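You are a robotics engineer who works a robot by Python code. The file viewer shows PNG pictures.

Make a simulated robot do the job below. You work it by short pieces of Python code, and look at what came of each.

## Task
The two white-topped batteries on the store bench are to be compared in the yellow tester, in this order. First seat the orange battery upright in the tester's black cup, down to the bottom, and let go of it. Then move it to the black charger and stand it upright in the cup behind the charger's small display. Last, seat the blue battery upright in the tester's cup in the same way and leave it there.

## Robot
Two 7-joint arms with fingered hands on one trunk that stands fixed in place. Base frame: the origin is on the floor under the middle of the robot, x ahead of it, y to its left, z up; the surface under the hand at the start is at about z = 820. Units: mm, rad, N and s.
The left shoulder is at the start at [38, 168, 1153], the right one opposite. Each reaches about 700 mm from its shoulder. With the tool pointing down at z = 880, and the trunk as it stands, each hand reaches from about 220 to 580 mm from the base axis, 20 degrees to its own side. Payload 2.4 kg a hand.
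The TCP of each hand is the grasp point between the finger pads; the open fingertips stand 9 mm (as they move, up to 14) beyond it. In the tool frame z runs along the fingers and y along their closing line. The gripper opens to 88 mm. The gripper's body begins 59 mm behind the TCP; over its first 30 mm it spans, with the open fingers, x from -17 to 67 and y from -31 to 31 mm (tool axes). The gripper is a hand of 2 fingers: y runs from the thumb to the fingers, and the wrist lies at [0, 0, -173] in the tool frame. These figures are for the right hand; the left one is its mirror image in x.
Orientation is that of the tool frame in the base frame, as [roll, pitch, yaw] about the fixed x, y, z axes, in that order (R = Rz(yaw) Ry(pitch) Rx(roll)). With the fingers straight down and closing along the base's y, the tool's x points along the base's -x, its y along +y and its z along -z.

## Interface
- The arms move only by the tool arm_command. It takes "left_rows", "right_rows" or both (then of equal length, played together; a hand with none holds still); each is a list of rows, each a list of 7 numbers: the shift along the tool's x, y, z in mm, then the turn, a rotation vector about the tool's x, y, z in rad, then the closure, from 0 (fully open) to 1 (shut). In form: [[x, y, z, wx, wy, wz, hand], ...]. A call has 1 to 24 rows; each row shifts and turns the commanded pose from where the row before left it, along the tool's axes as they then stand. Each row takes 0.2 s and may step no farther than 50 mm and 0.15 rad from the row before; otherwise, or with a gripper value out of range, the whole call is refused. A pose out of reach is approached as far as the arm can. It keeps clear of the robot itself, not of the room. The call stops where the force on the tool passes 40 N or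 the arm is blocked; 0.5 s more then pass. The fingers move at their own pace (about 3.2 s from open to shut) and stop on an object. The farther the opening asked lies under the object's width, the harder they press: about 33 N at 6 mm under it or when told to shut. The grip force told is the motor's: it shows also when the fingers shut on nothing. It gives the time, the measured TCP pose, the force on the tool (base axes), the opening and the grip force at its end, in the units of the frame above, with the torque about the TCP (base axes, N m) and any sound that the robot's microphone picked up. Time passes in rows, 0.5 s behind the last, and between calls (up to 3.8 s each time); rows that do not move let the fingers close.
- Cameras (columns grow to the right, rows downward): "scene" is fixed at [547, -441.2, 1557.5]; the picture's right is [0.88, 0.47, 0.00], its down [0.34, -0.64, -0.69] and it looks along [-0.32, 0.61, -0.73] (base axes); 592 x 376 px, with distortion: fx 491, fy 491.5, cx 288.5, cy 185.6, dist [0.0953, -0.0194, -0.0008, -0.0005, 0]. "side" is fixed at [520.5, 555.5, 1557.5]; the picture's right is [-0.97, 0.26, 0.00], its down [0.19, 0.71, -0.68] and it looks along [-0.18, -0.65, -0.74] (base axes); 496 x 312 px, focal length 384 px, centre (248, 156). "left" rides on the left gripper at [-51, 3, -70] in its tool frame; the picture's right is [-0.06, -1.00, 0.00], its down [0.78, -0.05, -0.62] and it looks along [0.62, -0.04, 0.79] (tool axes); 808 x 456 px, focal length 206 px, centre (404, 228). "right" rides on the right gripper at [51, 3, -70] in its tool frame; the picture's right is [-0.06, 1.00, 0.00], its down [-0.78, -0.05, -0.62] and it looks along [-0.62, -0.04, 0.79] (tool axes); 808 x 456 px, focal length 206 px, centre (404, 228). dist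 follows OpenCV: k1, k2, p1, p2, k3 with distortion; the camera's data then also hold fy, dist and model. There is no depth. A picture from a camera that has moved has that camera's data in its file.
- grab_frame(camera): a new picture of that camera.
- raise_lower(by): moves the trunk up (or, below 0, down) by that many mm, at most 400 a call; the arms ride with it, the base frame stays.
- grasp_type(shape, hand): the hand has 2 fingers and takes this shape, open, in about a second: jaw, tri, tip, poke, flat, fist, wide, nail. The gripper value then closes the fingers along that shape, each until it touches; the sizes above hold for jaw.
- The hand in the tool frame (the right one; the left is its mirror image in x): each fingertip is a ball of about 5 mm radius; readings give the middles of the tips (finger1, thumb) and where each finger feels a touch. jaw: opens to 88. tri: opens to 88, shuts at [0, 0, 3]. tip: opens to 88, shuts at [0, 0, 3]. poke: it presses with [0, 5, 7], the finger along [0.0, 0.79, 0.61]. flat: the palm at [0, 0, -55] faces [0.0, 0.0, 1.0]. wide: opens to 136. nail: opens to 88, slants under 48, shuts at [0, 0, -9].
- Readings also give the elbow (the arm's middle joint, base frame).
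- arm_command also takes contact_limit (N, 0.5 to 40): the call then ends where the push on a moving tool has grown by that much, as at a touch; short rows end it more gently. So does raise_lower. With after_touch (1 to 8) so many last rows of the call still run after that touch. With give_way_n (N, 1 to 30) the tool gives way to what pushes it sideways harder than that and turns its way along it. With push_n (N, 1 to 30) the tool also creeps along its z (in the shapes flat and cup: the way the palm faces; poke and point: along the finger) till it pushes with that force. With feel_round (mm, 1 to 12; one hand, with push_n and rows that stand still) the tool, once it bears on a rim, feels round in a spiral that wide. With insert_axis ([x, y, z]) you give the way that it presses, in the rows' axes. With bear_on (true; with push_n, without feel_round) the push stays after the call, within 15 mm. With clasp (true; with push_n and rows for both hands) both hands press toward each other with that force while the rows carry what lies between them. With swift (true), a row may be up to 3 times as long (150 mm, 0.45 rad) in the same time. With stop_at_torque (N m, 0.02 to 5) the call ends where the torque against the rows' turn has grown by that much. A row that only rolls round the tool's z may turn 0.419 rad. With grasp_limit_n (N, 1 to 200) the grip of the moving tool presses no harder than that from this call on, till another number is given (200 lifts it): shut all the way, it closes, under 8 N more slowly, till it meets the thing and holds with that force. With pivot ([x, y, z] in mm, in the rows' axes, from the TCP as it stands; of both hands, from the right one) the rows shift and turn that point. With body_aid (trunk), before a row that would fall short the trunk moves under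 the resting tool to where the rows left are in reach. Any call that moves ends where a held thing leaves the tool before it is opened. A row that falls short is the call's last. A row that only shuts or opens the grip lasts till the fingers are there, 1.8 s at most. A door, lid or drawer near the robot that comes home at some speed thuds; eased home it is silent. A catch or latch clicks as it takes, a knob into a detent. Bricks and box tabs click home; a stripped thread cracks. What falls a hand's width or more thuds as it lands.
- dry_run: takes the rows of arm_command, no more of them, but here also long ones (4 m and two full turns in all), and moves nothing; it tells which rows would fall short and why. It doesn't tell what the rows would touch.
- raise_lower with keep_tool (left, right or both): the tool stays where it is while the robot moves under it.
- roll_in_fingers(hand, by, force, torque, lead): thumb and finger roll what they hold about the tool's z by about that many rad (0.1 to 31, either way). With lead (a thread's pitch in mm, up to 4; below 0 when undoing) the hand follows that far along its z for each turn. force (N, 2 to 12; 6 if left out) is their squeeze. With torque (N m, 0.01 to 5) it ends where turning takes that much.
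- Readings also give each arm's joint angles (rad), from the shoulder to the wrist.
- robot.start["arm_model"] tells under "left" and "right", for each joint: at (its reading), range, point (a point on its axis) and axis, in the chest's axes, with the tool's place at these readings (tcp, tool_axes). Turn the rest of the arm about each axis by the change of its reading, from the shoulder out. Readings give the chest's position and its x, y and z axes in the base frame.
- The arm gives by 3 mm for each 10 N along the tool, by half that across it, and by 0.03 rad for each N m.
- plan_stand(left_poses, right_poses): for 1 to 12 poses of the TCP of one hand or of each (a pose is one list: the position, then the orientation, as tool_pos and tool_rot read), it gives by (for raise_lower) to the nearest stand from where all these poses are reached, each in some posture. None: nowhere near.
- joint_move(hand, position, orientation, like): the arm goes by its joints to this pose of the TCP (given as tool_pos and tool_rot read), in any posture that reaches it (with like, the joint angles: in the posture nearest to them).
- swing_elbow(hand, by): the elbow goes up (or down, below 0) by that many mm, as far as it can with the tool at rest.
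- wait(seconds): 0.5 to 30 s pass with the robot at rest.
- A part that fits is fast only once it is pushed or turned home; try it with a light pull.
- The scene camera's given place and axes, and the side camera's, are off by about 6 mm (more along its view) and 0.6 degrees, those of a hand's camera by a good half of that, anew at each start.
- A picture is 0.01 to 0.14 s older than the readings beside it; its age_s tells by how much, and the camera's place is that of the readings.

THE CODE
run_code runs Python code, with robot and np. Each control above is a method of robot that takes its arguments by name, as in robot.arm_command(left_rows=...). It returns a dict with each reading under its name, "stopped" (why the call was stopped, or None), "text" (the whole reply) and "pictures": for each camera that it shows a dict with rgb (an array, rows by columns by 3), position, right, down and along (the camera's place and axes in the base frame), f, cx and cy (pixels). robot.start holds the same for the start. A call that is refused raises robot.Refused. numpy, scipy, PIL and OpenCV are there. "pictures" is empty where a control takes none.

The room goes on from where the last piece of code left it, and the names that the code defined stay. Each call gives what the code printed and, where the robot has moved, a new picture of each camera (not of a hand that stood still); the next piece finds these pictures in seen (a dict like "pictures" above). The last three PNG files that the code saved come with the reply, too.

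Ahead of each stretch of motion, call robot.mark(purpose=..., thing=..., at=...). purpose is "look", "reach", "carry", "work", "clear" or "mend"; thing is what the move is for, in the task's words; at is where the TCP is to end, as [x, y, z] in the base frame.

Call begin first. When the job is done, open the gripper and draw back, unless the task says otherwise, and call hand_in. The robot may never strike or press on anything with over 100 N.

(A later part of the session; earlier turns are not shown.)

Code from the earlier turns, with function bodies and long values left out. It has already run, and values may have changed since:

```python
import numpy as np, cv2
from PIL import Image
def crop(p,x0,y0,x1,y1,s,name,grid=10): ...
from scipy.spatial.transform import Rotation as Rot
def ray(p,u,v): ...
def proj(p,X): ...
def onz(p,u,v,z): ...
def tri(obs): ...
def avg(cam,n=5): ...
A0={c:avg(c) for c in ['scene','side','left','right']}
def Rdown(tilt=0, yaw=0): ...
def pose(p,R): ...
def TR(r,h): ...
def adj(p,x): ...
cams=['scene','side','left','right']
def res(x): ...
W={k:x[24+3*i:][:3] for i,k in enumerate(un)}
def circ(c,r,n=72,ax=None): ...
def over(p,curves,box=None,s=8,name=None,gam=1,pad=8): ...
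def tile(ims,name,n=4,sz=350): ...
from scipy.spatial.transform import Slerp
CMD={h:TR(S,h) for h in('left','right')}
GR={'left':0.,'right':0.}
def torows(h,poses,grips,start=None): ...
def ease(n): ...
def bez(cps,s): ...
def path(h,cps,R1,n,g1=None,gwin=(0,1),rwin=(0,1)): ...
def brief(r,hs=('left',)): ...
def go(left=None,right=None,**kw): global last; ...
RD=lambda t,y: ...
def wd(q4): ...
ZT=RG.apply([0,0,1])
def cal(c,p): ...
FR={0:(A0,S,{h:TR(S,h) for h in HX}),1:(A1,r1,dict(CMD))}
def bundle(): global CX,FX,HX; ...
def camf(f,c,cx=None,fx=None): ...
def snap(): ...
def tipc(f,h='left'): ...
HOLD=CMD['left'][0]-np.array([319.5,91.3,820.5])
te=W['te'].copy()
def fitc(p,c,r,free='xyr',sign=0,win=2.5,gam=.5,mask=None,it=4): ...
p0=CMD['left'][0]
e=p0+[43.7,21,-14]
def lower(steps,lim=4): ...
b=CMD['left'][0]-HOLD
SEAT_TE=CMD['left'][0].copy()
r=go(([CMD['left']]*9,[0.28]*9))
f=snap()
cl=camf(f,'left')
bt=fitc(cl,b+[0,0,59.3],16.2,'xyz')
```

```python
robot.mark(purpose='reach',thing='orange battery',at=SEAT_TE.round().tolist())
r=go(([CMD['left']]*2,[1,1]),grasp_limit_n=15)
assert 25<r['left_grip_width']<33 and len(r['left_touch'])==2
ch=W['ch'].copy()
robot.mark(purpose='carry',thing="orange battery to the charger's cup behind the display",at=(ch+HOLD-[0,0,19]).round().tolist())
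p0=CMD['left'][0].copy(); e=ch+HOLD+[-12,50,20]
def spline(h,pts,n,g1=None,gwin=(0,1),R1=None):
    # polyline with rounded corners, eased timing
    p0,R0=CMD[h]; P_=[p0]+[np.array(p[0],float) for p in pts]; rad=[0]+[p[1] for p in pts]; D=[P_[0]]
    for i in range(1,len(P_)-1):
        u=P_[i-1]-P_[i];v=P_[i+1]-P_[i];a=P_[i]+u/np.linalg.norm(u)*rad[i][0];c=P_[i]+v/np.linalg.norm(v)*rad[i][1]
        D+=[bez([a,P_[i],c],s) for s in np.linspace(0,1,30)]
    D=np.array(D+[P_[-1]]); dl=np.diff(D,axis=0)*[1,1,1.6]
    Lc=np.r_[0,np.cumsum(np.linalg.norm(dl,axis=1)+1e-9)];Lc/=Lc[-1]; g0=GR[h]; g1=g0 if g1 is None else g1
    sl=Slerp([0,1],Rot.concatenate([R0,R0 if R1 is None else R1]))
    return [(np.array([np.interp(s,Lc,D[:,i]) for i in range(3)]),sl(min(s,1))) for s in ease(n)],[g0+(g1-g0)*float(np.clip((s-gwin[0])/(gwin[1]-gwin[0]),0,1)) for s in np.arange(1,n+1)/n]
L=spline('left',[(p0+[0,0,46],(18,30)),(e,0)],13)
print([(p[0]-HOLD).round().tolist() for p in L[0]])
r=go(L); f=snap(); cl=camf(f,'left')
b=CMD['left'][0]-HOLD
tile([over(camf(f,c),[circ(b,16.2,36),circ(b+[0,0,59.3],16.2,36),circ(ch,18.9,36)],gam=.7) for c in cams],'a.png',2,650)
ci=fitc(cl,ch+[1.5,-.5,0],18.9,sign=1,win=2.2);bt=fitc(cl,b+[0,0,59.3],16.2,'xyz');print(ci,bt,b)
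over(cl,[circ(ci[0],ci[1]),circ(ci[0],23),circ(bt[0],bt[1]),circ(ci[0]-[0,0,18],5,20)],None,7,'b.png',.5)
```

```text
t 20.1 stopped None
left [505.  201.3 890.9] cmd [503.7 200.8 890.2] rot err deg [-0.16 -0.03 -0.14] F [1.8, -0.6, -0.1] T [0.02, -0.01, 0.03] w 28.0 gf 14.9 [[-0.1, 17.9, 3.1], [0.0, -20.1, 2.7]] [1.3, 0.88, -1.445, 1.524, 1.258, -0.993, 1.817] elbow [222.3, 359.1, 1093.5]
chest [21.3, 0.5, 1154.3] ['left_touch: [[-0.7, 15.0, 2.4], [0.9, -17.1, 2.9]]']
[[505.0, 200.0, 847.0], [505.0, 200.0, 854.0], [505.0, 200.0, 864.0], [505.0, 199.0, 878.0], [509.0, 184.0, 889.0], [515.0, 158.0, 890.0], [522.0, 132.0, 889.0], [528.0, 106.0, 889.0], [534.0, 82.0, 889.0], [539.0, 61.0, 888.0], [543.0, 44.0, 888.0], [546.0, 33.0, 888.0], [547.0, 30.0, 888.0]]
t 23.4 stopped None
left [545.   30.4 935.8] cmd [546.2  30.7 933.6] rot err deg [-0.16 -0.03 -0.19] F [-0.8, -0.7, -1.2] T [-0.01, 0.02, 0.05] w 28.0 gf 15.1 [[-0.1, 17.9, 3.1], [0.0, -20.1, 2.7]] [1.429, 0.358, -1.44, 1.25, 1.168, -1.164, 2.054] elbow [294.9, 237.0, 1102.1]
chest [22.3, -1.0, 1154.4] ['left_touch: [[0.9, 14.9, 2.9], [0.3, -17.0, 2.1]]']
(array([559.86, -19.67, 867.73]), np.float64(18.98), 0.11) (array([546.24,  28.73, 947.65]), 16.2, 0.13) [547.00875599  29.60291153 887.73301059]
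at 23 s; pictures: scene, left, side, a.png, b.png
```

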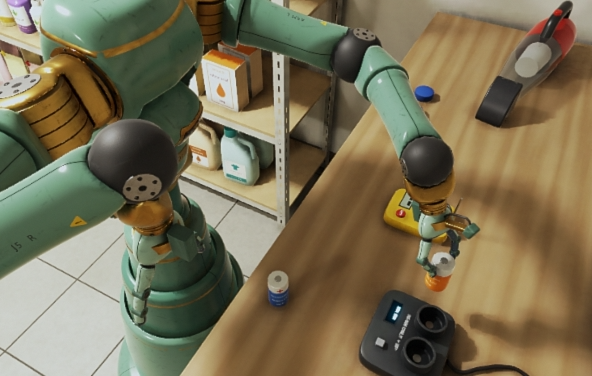

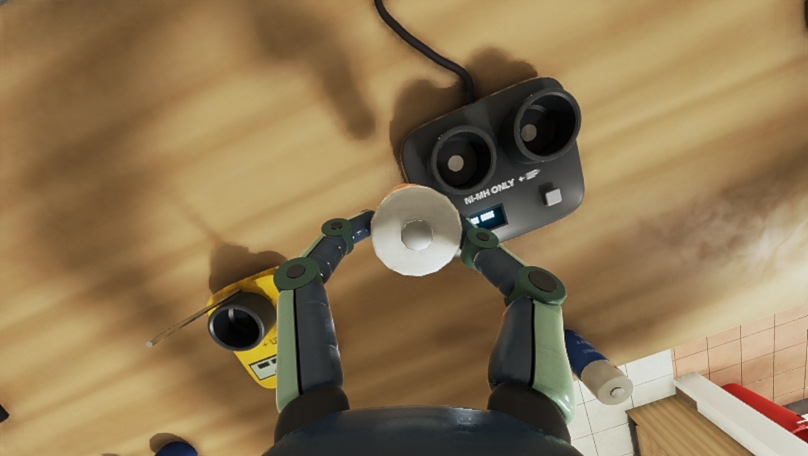

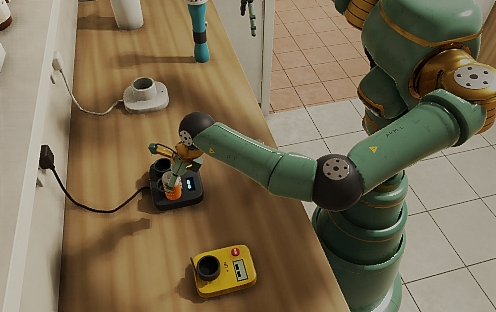

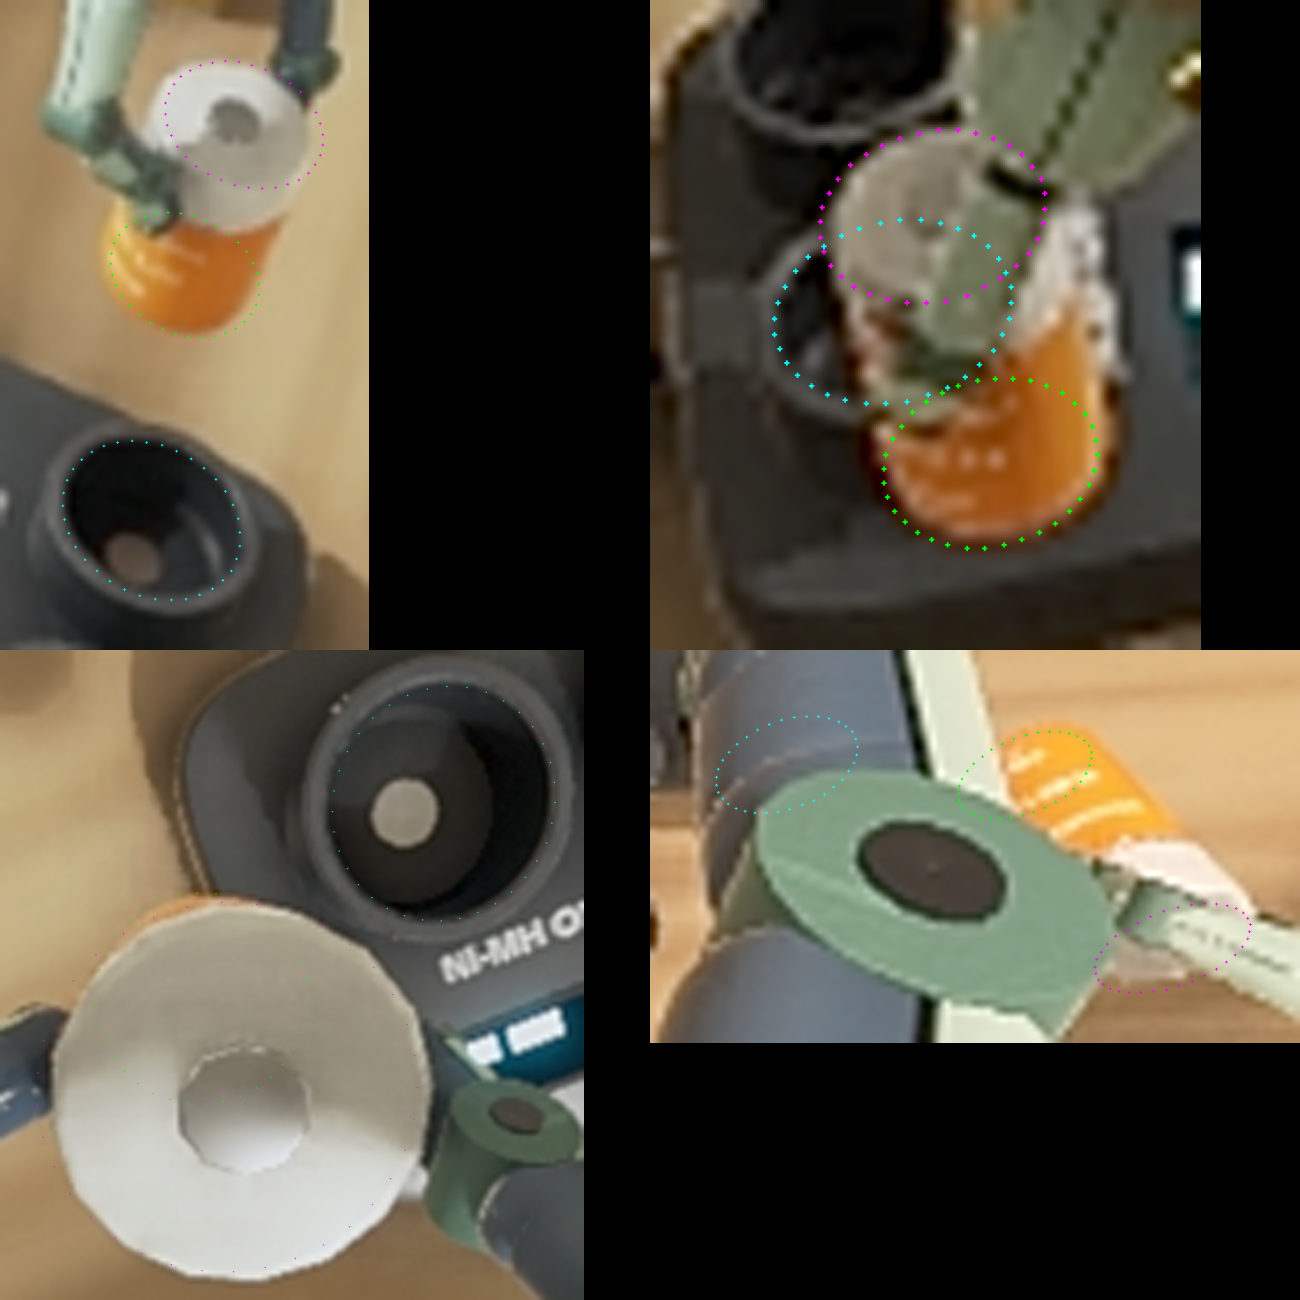

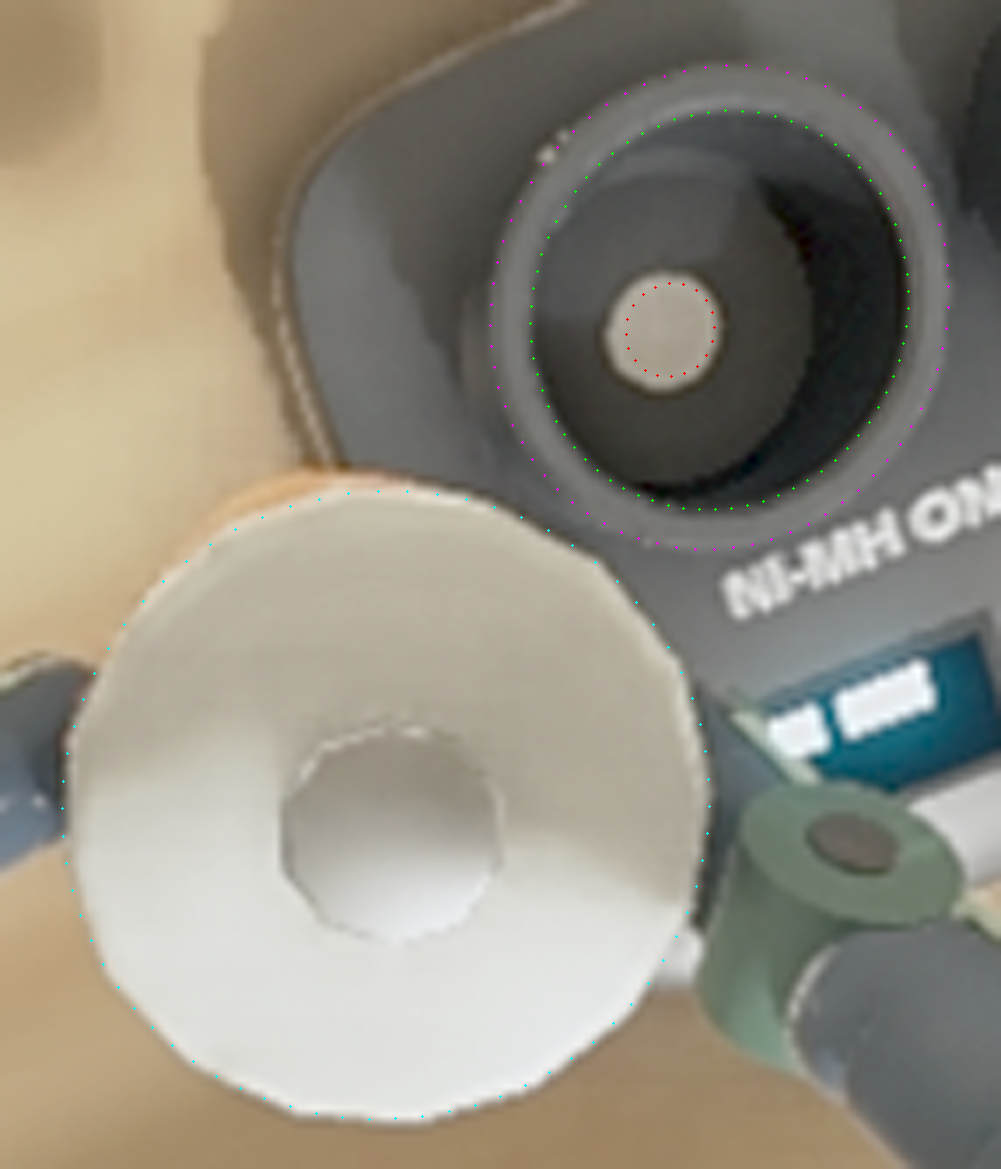

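```python
p0=CMD['left'][0]; d=np.array([13.6,-48.8,0]); e=p0+d-[0,0,14]
r=go(path('left',[p0+d*.92,p0+d,e],None,5))
assert not r['stopped']
r=lower([4,5,5,4,2,2,2,2,2,2,2,2])
f=snap()
b=CMD['left'][0]-HOLD; print(b)
tile([over(camf(f,c),[circ(b,16.2,36),circ(b+[0,0,59.3],16.2,36),circ(ch,18.9,36)],gam=.7,pad=14) for c in cams],'a.png',2,650)
```

```text
t 24.8 stopped None
left [559.6 -18.6 920.9] cmd [559.8 -18.1 919.6] rot err deg [-0.14  0.02 -0.02] F [0.0, 0.7, -1.6] T [0.02, -0.02, 0.0] w 28.0 gf 14.9 [[-0.1, 17.9, 3.1], [0.0, -20.1, 2.7]] [1.414, 0.152, -1.436, 1.004, 1.143, -1.129, 2.019] elbow [303.6, 182.3, 1095.6]
chest [22.4, -1.3, 1154.4] ['left_touch: [[0.7, 14.7, 3.4], [0.4, -17.1, 2.7]]']
t 27.6 stopped stopped in row 11 (left hand): the force on the tool changed by as much as was asked; the commanded pose now lies on the row's line, as far along as the tool got
left [558.6 -18.7 893.5] cmd [558.6 -18.7 893.5] rot err deg [0. 0. 0.] F [-0.1, -0.1, 1.6] T [0.0, 0.0, 0.03] w 27.9 gf 15.4 [[-0.1, 17.9, 3.1], [0.0, -20.1, 2.7]] [1.384, 0.134, -1.489, 0.955, 1.152, -1.054, 2.014] elbow [300.4, 176.9, 1086.0]
chest [22.1, -1.4, 1154.4] ['left_touch: [[0.2, 16.4, 2.5], [0.1, -16.9, 3.1]]', "stopped in row 11 (left hand): the force on the tool changed by as much as was asked; the commanded pose now lies on the row's line, as far along as the tool got"]
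went down 26.058241738441325
[560.60875599 -19.19708847 847.67476885]
at 28 s; pictures: scene, left, side, a.png
```

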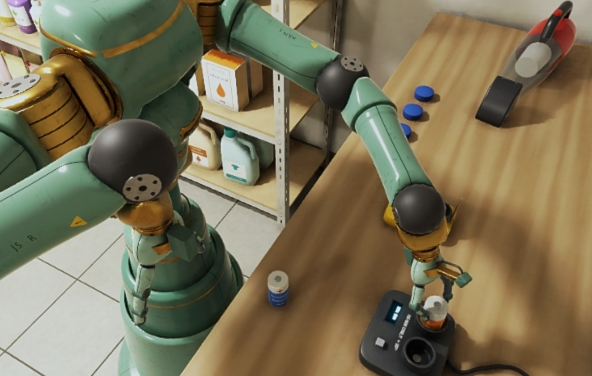

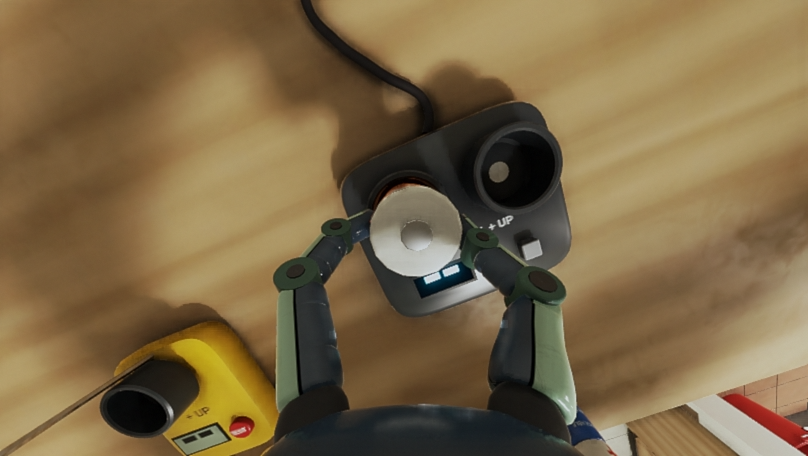

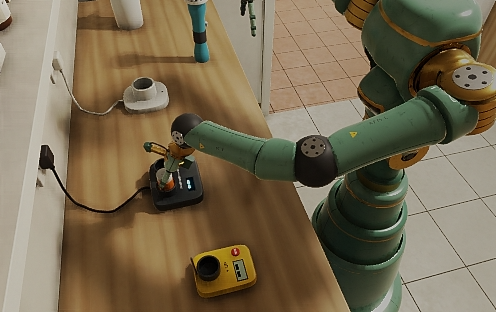

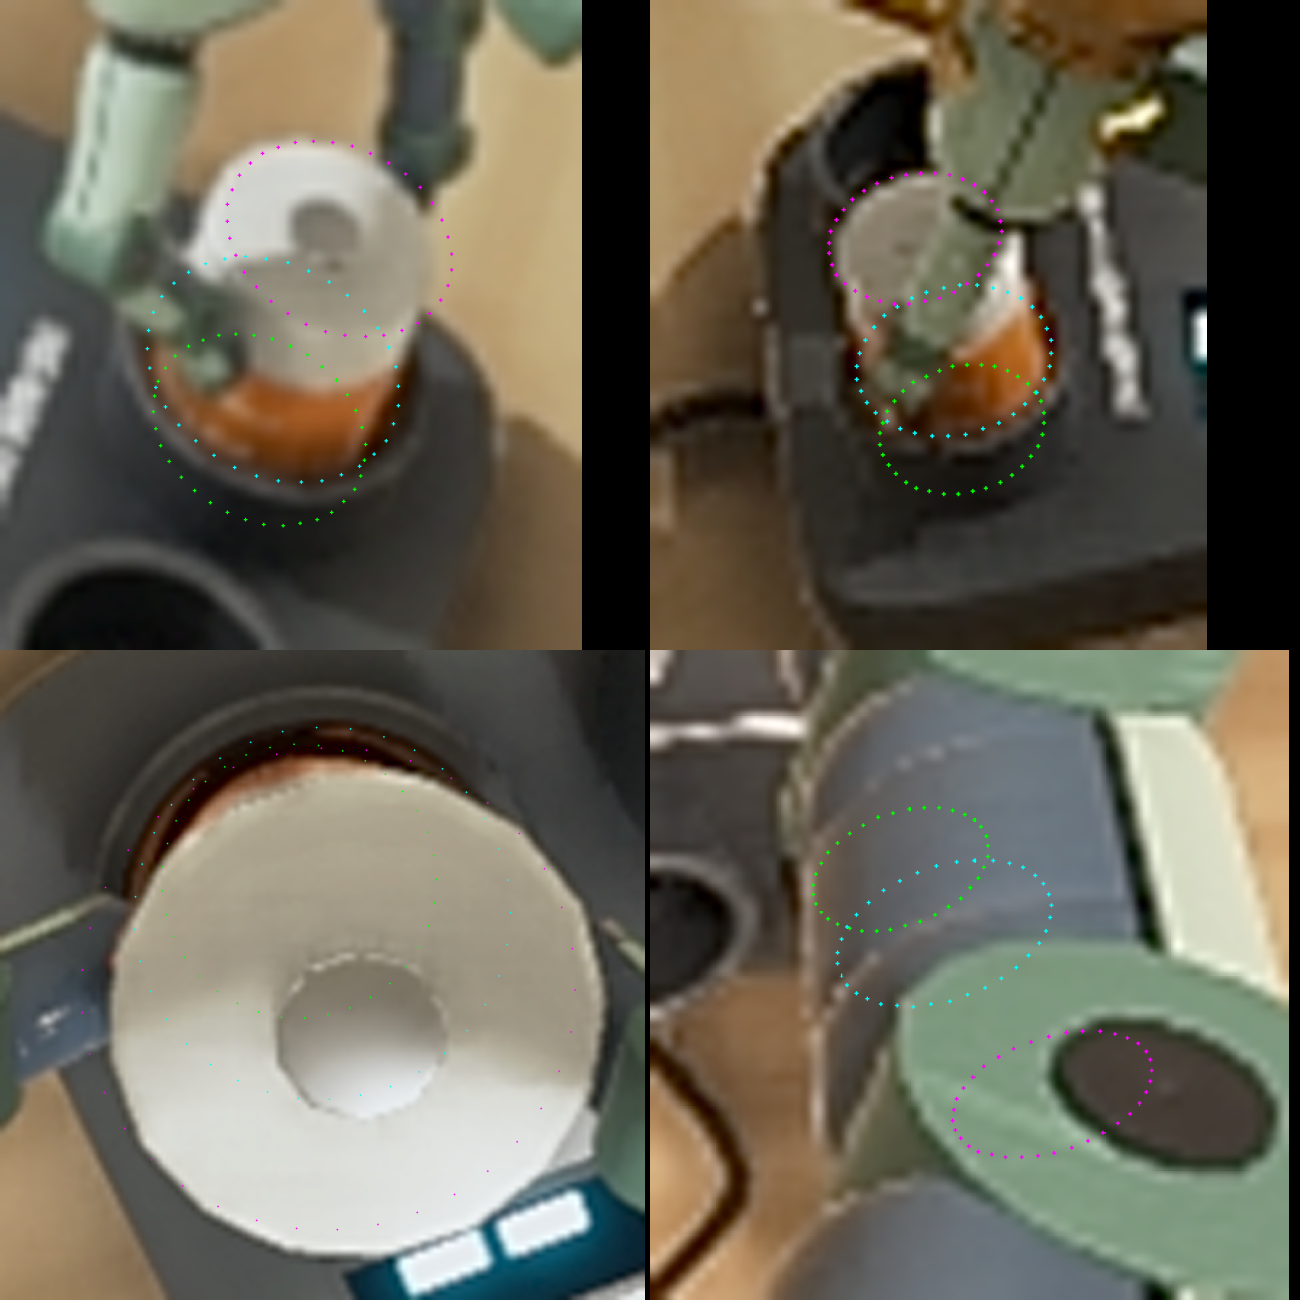

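```python
p0=CMD['left'][0].copy()
robot.mark(purpose='clear',thing='orange battery in the charger cup',at=p0.round().tolist())
r=go(([CMD['left']],[0.28]))
assert r['left_grip_width']>50
bl=W['blue'].copy(); e=np.array([bl[0]-.2,bl[1]+1.4,890.3])
L=spline('left',[(p0-48*ZT,(20,35)),((e[0]-3,e[1]+1,922),(35,20)),(e,0)],13)
print([p[0].round().tolist() for p in L[0]])
d=robot.dry_run(left_rows=torows('left',*L))['text'];print(d)
assert d.startswith('every')
robot.mark(purpose='reach',thing='blue battery',at=(e-[0,0,24]).round().tolist())
r=go(L); f=snap(); cl=camf(f,'left')
bt=fitc(cl,[bl[0],bl[1],879.6],16.2,'xyz'); print(bt,np.mean(tipc(f),0))
over(cl,[circ(bt[0],16.2),np.array(tipc(f))],(300,150,520,290),5,'a.png')
tile([crop(FR[f][0]['scene'],390,275,470,355,8,None),crop(FR[f][0]['side'],135,145,205,215,9,None)],'b.png',2,600)
```

```text
t 28.9 stopped None
left [558.6 -18.6 893.2] cmd [559.8 -18.1 893.5] rot err deg [-0.09 -0.13  0.03] F [-0.8, 0.5, -1.0] T [-0.01, -0.01, 0.03] w 61.6 gf 0.0 [[-0.2, 36.0, 4.4], [0.3, -37.1, 2.5]] [1.382, 0.134, -1.489, 0.955, 1.152, -1.054, 2.014] elbow [300.4, 176.9, 1086.0]
chest [22.2, -1.4, 1154.4] []
[[558.0, -17.0, 897.0], [554.0, -16.0, 906.0], [548.0, -13.0, 920.0], [529.0, -14.0, 934.0], [496.0, -24.0, 934.0], [461.0, -34.0, 931.0], [425.0, -46.0, 929.0], [389.0, -57.0, 927.0], [357.0, -67.0, 924.0], [331.0, -75.0, 917.0], [325.0, -78.0, 903.0], [325.0, -78.0, 894.0], [326.0, -78.0, 890.0]]
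every row is in reach
left fingertips at the last pose, as now bent (base frame): [[342.0, -47.0, 887.0], [310.0, -113.0, 888.0]]
t 31.9 stopped None
left [324.7 -77.8 890.5] cmd [325.8 -78.3 890.3] rot err deg [-0.09  0.   -0.17] F [1.2, 0.3, -0.4] T [-0.01, 0.01, 0.04] w 62.0 gf 0.0 [[0.0, 36.7, 3.9], [0.3, -37.1, 2.5]] [1.082, 0.23, -1.468, 2.026, 0.639, -1.627, 2.794] elbow [264.7, 203.7, 1010.6]
chest [20.7, -0.4, 1154.2] []
(array([325.07, -80.65, 878.74]), 16.2, 0.12) [325.38736331 -79.43452489 887.04639342]
at 32 s; pictures: scene, left, side, a.png, b.png
```

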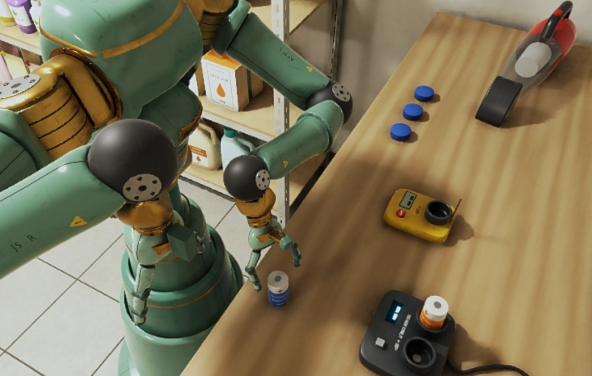

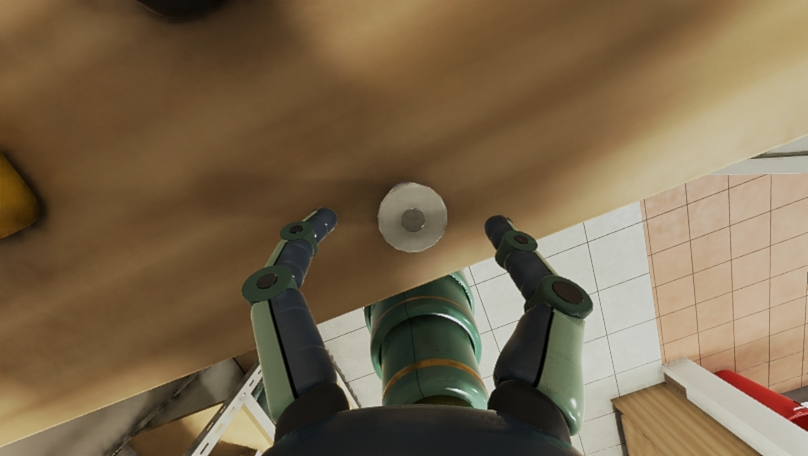

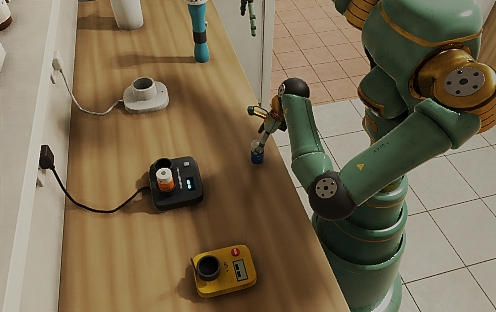

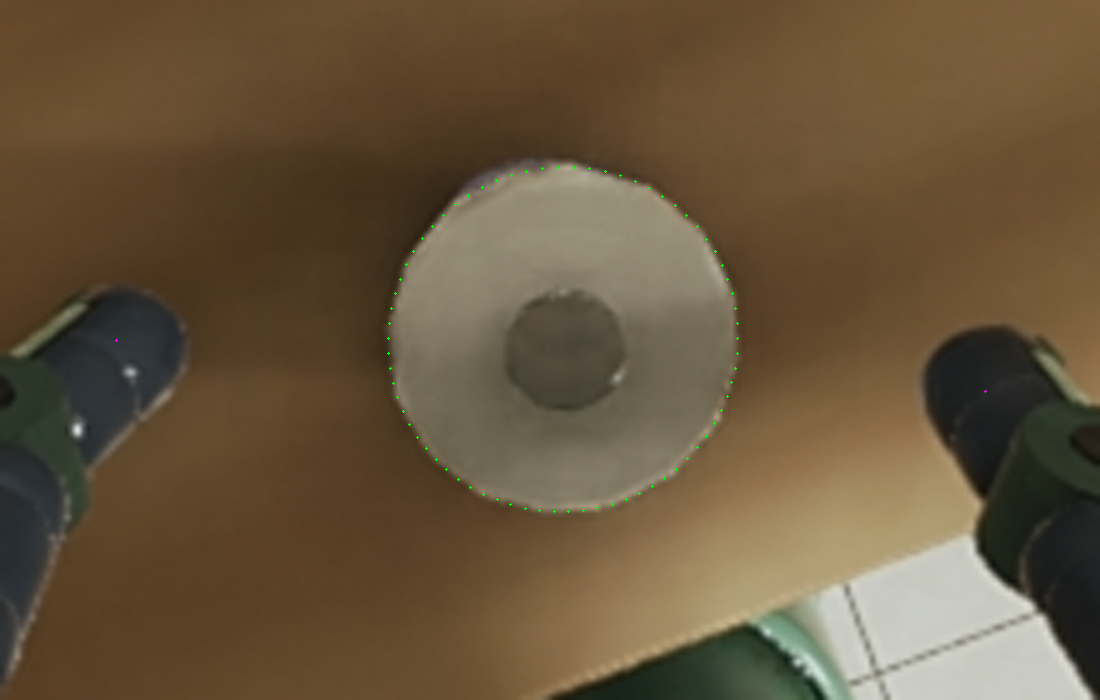

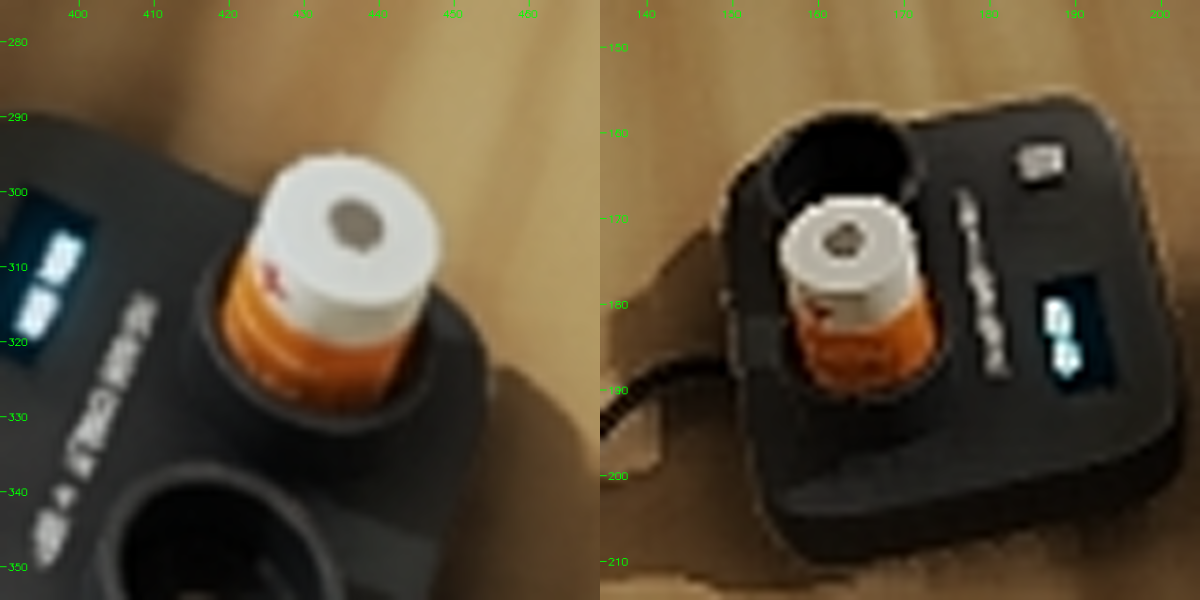

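```python
e=CMD['left'][0]+[-0.4,-1.1,-24]
L=path('left',[e],None,4,0.42); L=(L[0]+[L[0][-1]]*2,L[1]+[1,1])
r=go(L,grasp_limit_n=15)
assert not r['stopped'] and 25<r['left_grip_width']<33 and len(r['left_touch'])==2
robot.mark(purpose='carry',thing='blue battery to the tester cup',at=SEAT_TE.round().tolist())
p0=CMD['left'][0].copy(); e=np.array([SEAT_TE[0]-36,SEAT_TE[1]-36,928.9])
L=spline('left',[(p0+[0,0,56],(34,50)),(e,0)],15)
print([(p[0]-HOLD).round().tolist() for p in L[0]])
r=go(L); f=snap(); cl=camf(f,'left'); b=CMD['left'][0]-HOLD
tile([over(camf(f,c),[circ(b,16.2,36),circ(b+[0,0,59.3],16.2,36),circ(te,18.9,36)],gam=.7) for c in cams],'a.png',2,650)
ci=fitc(cl,te+[1.5,-.5,0],18.9,sign=1,win=1.8);bt=fitc(cl,b+[0,0,59.3],16.2,'xyz');print(ci,bt,b)
over(cl,[circ(ci[0],ci[1]),circ(ci[0],23),circ(bt[0],bt[1]),circ(bt[0]-[0,0,59.3],16.2)],None,7,'b.png',.5)
```

```text
t 34.5 stopped None
left [324.  -79.1 866.1] cmd [325.4 -79.4 866.3] rot err deg [-0.14  0.02 -0.14] F [-0.2, -0.2, -0.7] T [0.01, -0.02, 0.0] w 27.0 gf 14.8 [[-0.1, 18.4, 3.1], [-0.4, -19.0, 2.7]] [1.012, 0.23, -1.482, 1.983, 0.564, -1.587, 2.765] elbow [257.5, 202.7, 996.7]
chest [20.7, -0.4, 1154.1] ['left_touch: [[-0.1, 16.5, 3.2], [-0.1, -16.0, 2.9]]']
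[[326.0, -80.0, 823.0], [326.0, -80.0, 831.0], [326.0, -80.0, 843.0], [328.0, -77.0, 859.0], [337.0, -61.0, 873.0], [353.0, -34.0, 878.0], [371.0, -4.0, 879.0], [388.0, 26.0, 879.0], [406.0, 56.0, 880.0], [422.0, 85.0, 881.0], [437.0, 110.0, 882.0], [450.0, 132.0, 882.0], [460.0, 149.0, 883.0], [466.0, 160.0, 883.0], [469.0, 164.0, 883.0]]
t 38.6 stopped None
left [466.5 164.6 929.5] cmd [467.7 164.8 928.9] rot err deg [-0.19  0.04 -0.16] F [0.0, 0.2, -1.2] T [0.02, -0.02, 0.05] w 27.0 gf 14.8 [[-0.1, 18.4, 3.1], [0.0, -17.8, 2.8]] [1.138, 0.892, -1.141, 1.805, 1.105, -1.257, 1.984] elbow [209.1, 365.7, 1071.9]
chest [21.2, 0.1, 1154.7] ['left_touch: [[0.4, 17.4, 3.2], [-1.0, -15.4, 2.6]]']
(array([503.9 , 199.3 , 863.06]), np.float64(18.95), 0.15) (array([467.66, 163.71, 941.39]), 16.2, 0.12) [468.57267048 163.74124461 883.07476885]
at 39 s; pictures: scene, left, side, a.png, b.png
```

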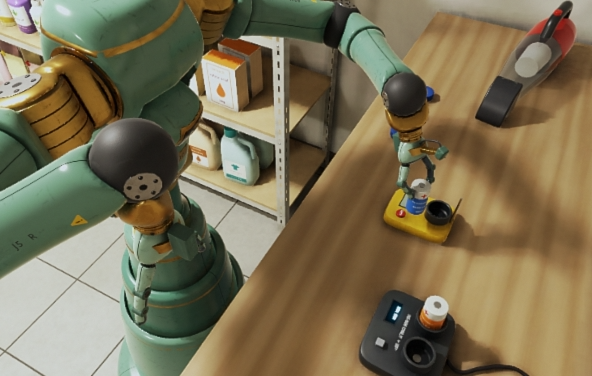

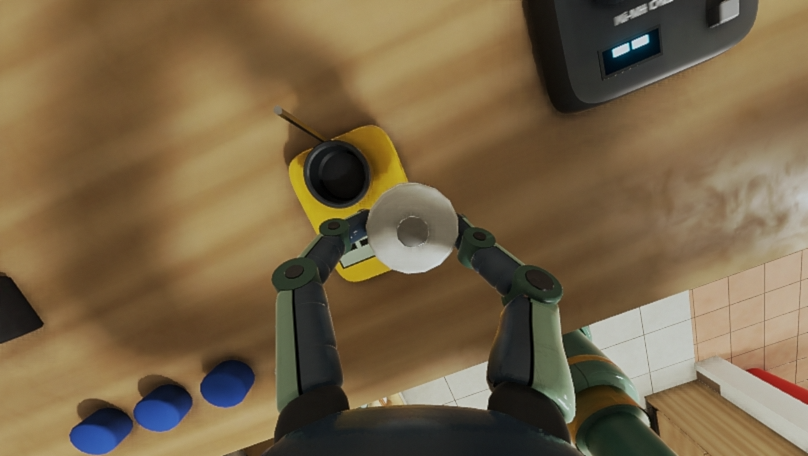

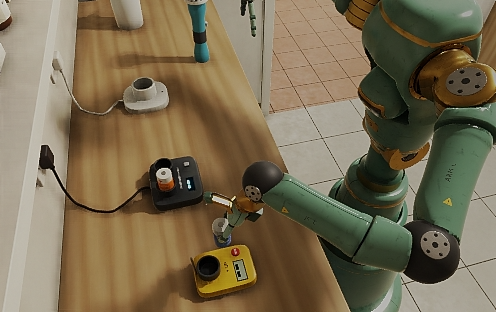

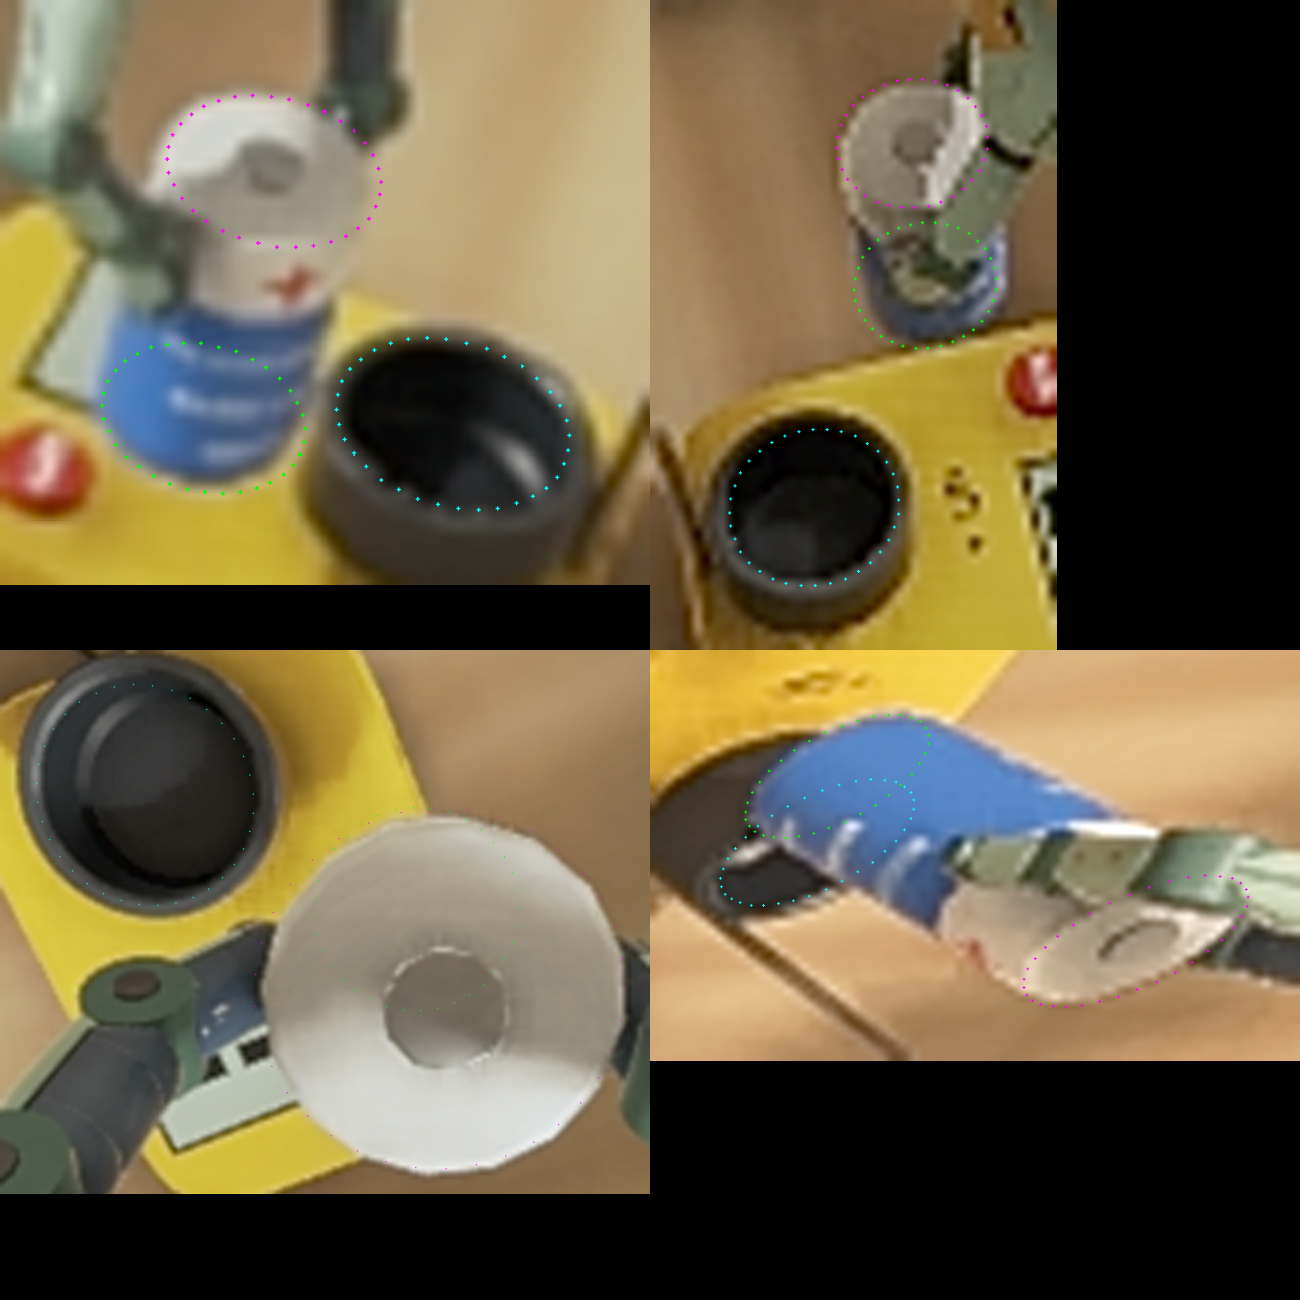

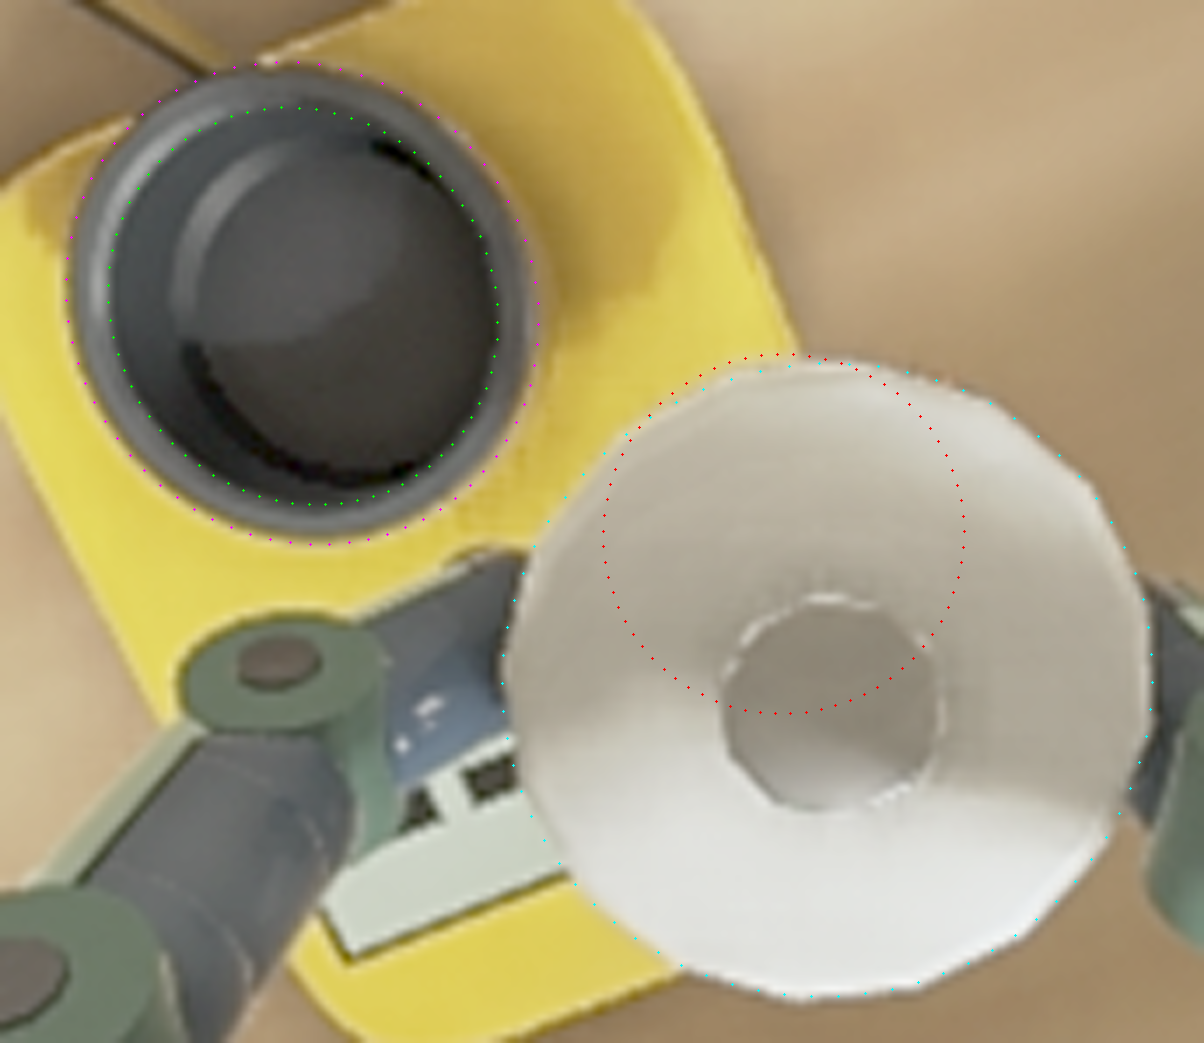

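```python
p0=CMD['left'][0]; d=np.array([36.5,35.8,0]); e=p0+d-[0,0,14]
r=go(path('left',[p0+d*.92,p0+d,e],None,5))
assert not r['stopped']
r=lower([4,5,5,4,2,2,2,2,2,2,2,2])
f=snap()
b=CMD['left'][0]-HOLD; print(b)
tile([over(camf(f,c),[circ(b,16.2,36),circ(b+[0,0,59.3],16.2,36),circ(te,18.9,36)],gam=.7,pad=14) for c in cams],'a.png',2,650)
```

```text
t 39.9 stopped None
left [502.9 200.4 914.3] cmd [504.2 200.6 914.9] rot err deg [-0.19  0.04 -0.16] F [0.3, -0.3, -1.5] T [0.01, 0.02, -0.01] w 27.0 gf 15.0 [[-0.1, 18.4, 3.1], [0.0, -17.8, 2.8]] [1.14, 0.855, -1.122, 1.56, 1.166, -1.187, 1.77] elbow [215.0, 356.5, 1068.5]
chest [21.3, 0.2, 1154.7] ['left_touch: [[0.6, 17.1, 3.4], [-0.6, -16.1, 3.2]]']
t 42.5 stopped stopped in row 10 (left hand): the force on the tool changed by as much as was asked; the commanded pose now lies on the row's line, as far along as the tool got
left [501.7 199.  890.2] cmd [501.7 199.  890.2] rot err deg [0. 0. 0.] F [-0.2, -0.9, 0.6] T [0.0, 0.05, 0.02] w 27.6 gf 15.1 [[-0.1, 18.4, 3.1], [0.0, -17.8, 2.8]] [1.091, 0.84, -1.131, 1.525, 1.136, -1.131, 1.758] elbow [215.2, 355.5, 1056.0]
chest [21.0, 0.1, 1154.7] ['left_touch: [[0.0, 17.0, 3.9], [-0.4, -15.9, 2.9]]', "stopped in row 10 (left hand): the force on the tool changed by as much as was asked; the commanded pose now lies on the row's line, as far along as the tool got"]
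went down 24.699999999999932
[505.07267048 199.54124461 844.37476885]
at 42 s; pictures: scene, left, side, a.png
```

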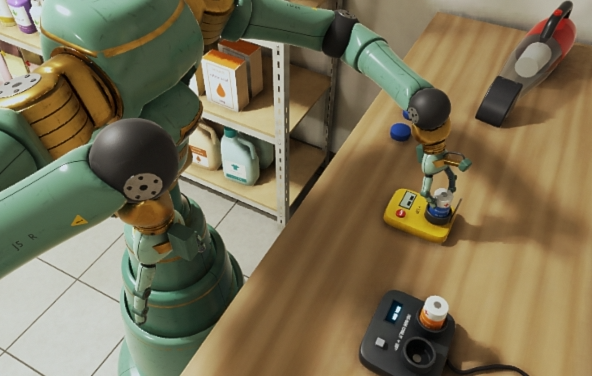

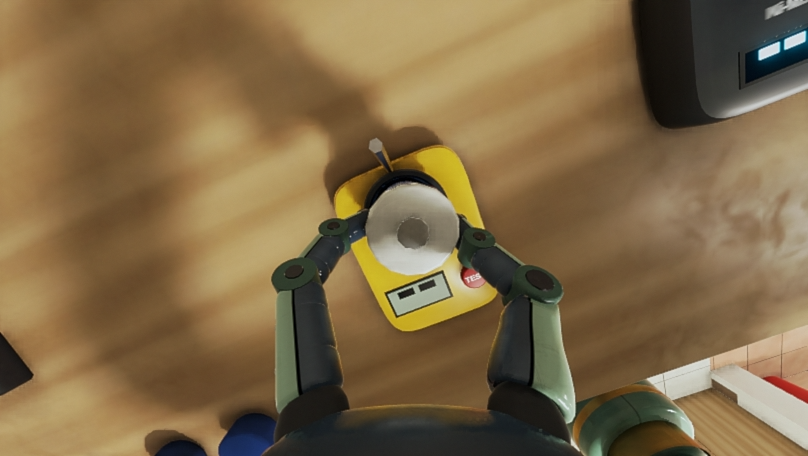

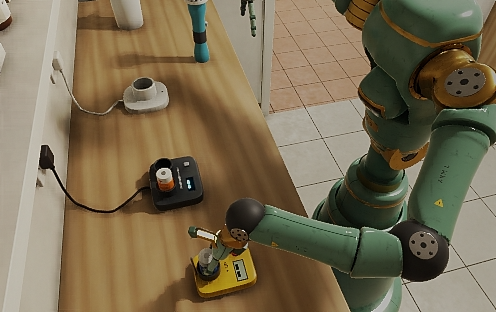

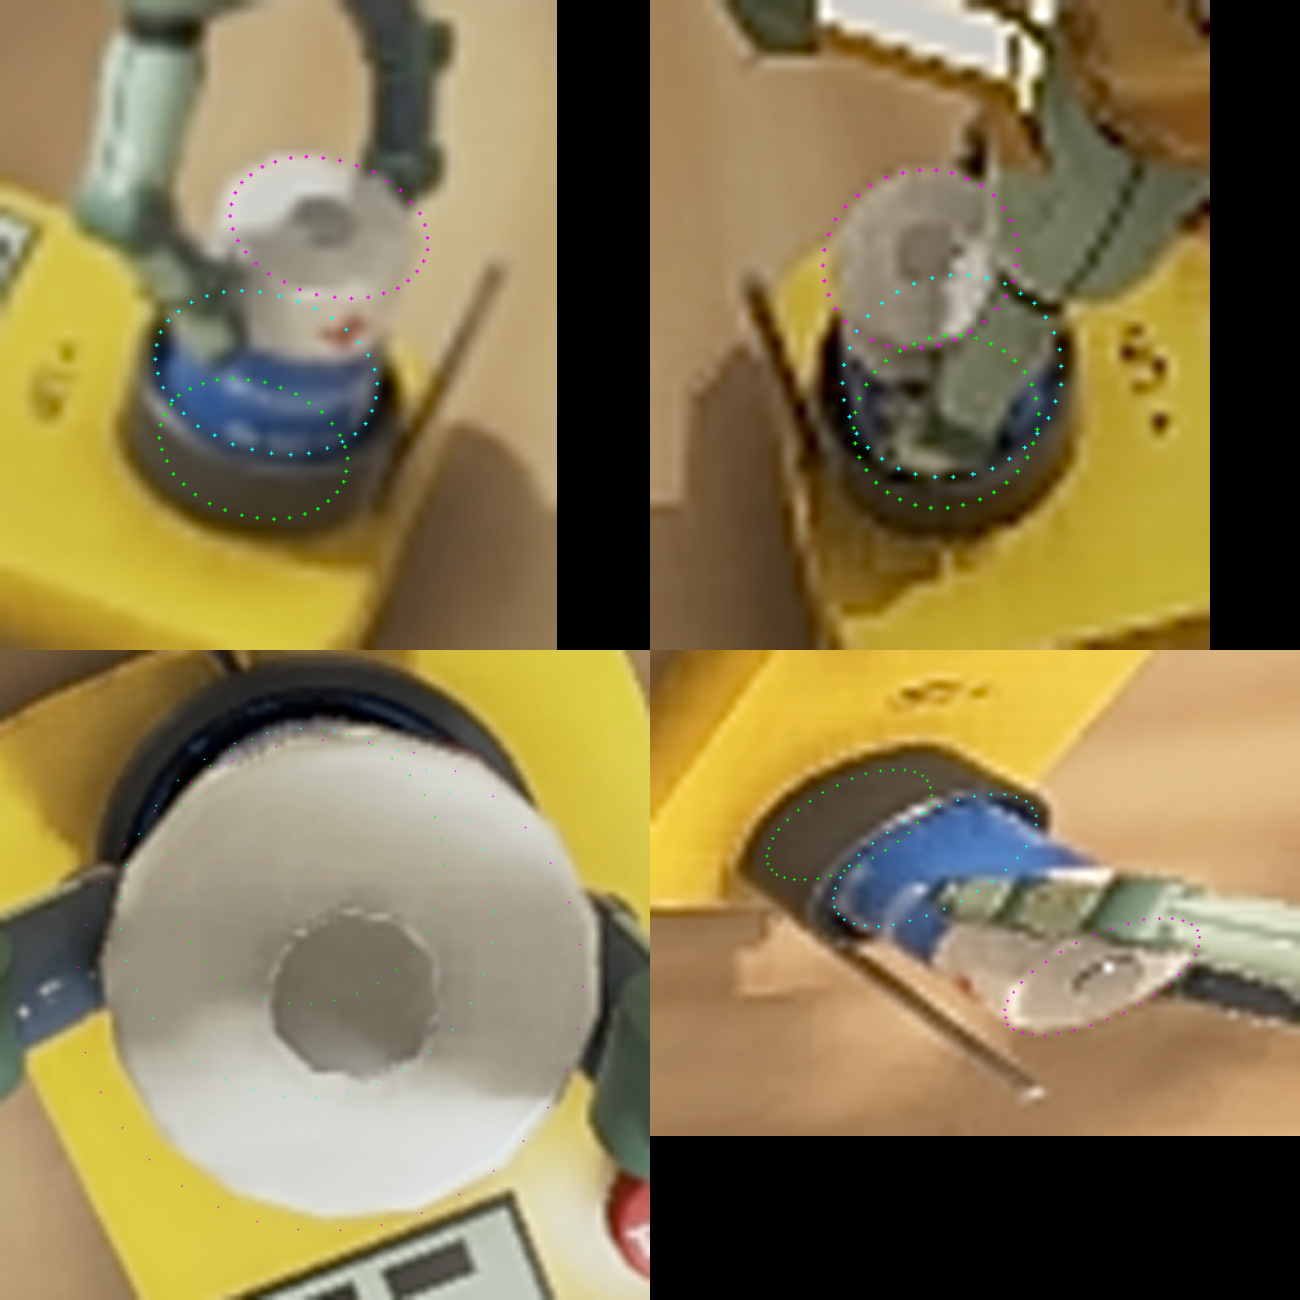

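```python
p0=CMD['left'][0].copy(); e=np.array([410,235,1040.])
robot.mark(purpose='clear',thing='blue battery in the tester cup',at=e.tolist())
r=go(([CMD['left']],[0.28]))
assert r['left_grip_width']>50
L=path('left',[p0-80*ZT,e],None,9,0.0,(0.2,0.9))
d=robot.dry_run(left_rows=torows('left',*L))['text'];print(d)
assert d.startswith('every')
r=go(L); f=snap()
ims=[]
for c0 in (np.array([503.3,199.5,844.6]),np.array([558.6,-20.3,848])):
    for c in ('scene','side','left'):
        try: ims.append(over(camf(f,c),[circ(c0+[0,0,19],16.2,36),circ(c0+[0,0,59.3],16.2,36)],gam=.7,pad=14))
        except Exception as ex: ims.append(np.zeros((10,10,3),np.uint8))
tile(ims,'a.png',3,450)
Image.fromarray(np.vstack([np.pad(np.clip(2*abs(FR[f][0][c]['rgb'].astype(int)-A0[c]['rgb']),0,255).astype(np.uint8),((0,0),(0,592-A0[c]['rgb'].shape[1]),(0,0))) for c in('scene','side')])).save('b.png')
```

```text
t 43.8 stopped None
left [501.7 199.1 890. ] cmd [504.2 200.6 890.2] rot err deg [-0.19  0.04 -0.16] F [0.0, 0.0, 0.2] T [0.02, -0.02, -0.01] w 63.1 gf 0.1 [[0.2, 37.1, 3.6], [0.1, -36.9, 3.2]] [1.091, 0.84, -1.131, 1.527, 1.136, -1.131, 1.758] elbow [215.2, 355.5, 1056.0]
chest [21.1, 0.1, 1154.7] []
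every row is in reach
left fingertips at the last pose, as now bent (base frame): [[426.0, 267.0, 1035.0], [394.0, 200.0, 1036.0]]
t 46.1 stopped None
left [ 407.5  235.5 1038.3] cmd [ 410.  235. 1040.] rot err deg [-0.19  0.04 -0.16] F [-0.3, 0.1, 0.0] T [-0.01, 0.01, -0.04] w 86.5 gf 0.1 [[-0.1, 50.0, 3.7], [0.7, -49.1, 2.5]] [1.234, 1.218, -0.92, 2.039, 1.424, -1.45, 1.895] elbow [147.1, 412.3, 1122.8]
chest [19.8, -0.5, 1154.5] []
at 46 s; pictures: scene, left, side, a.png, b.png
```

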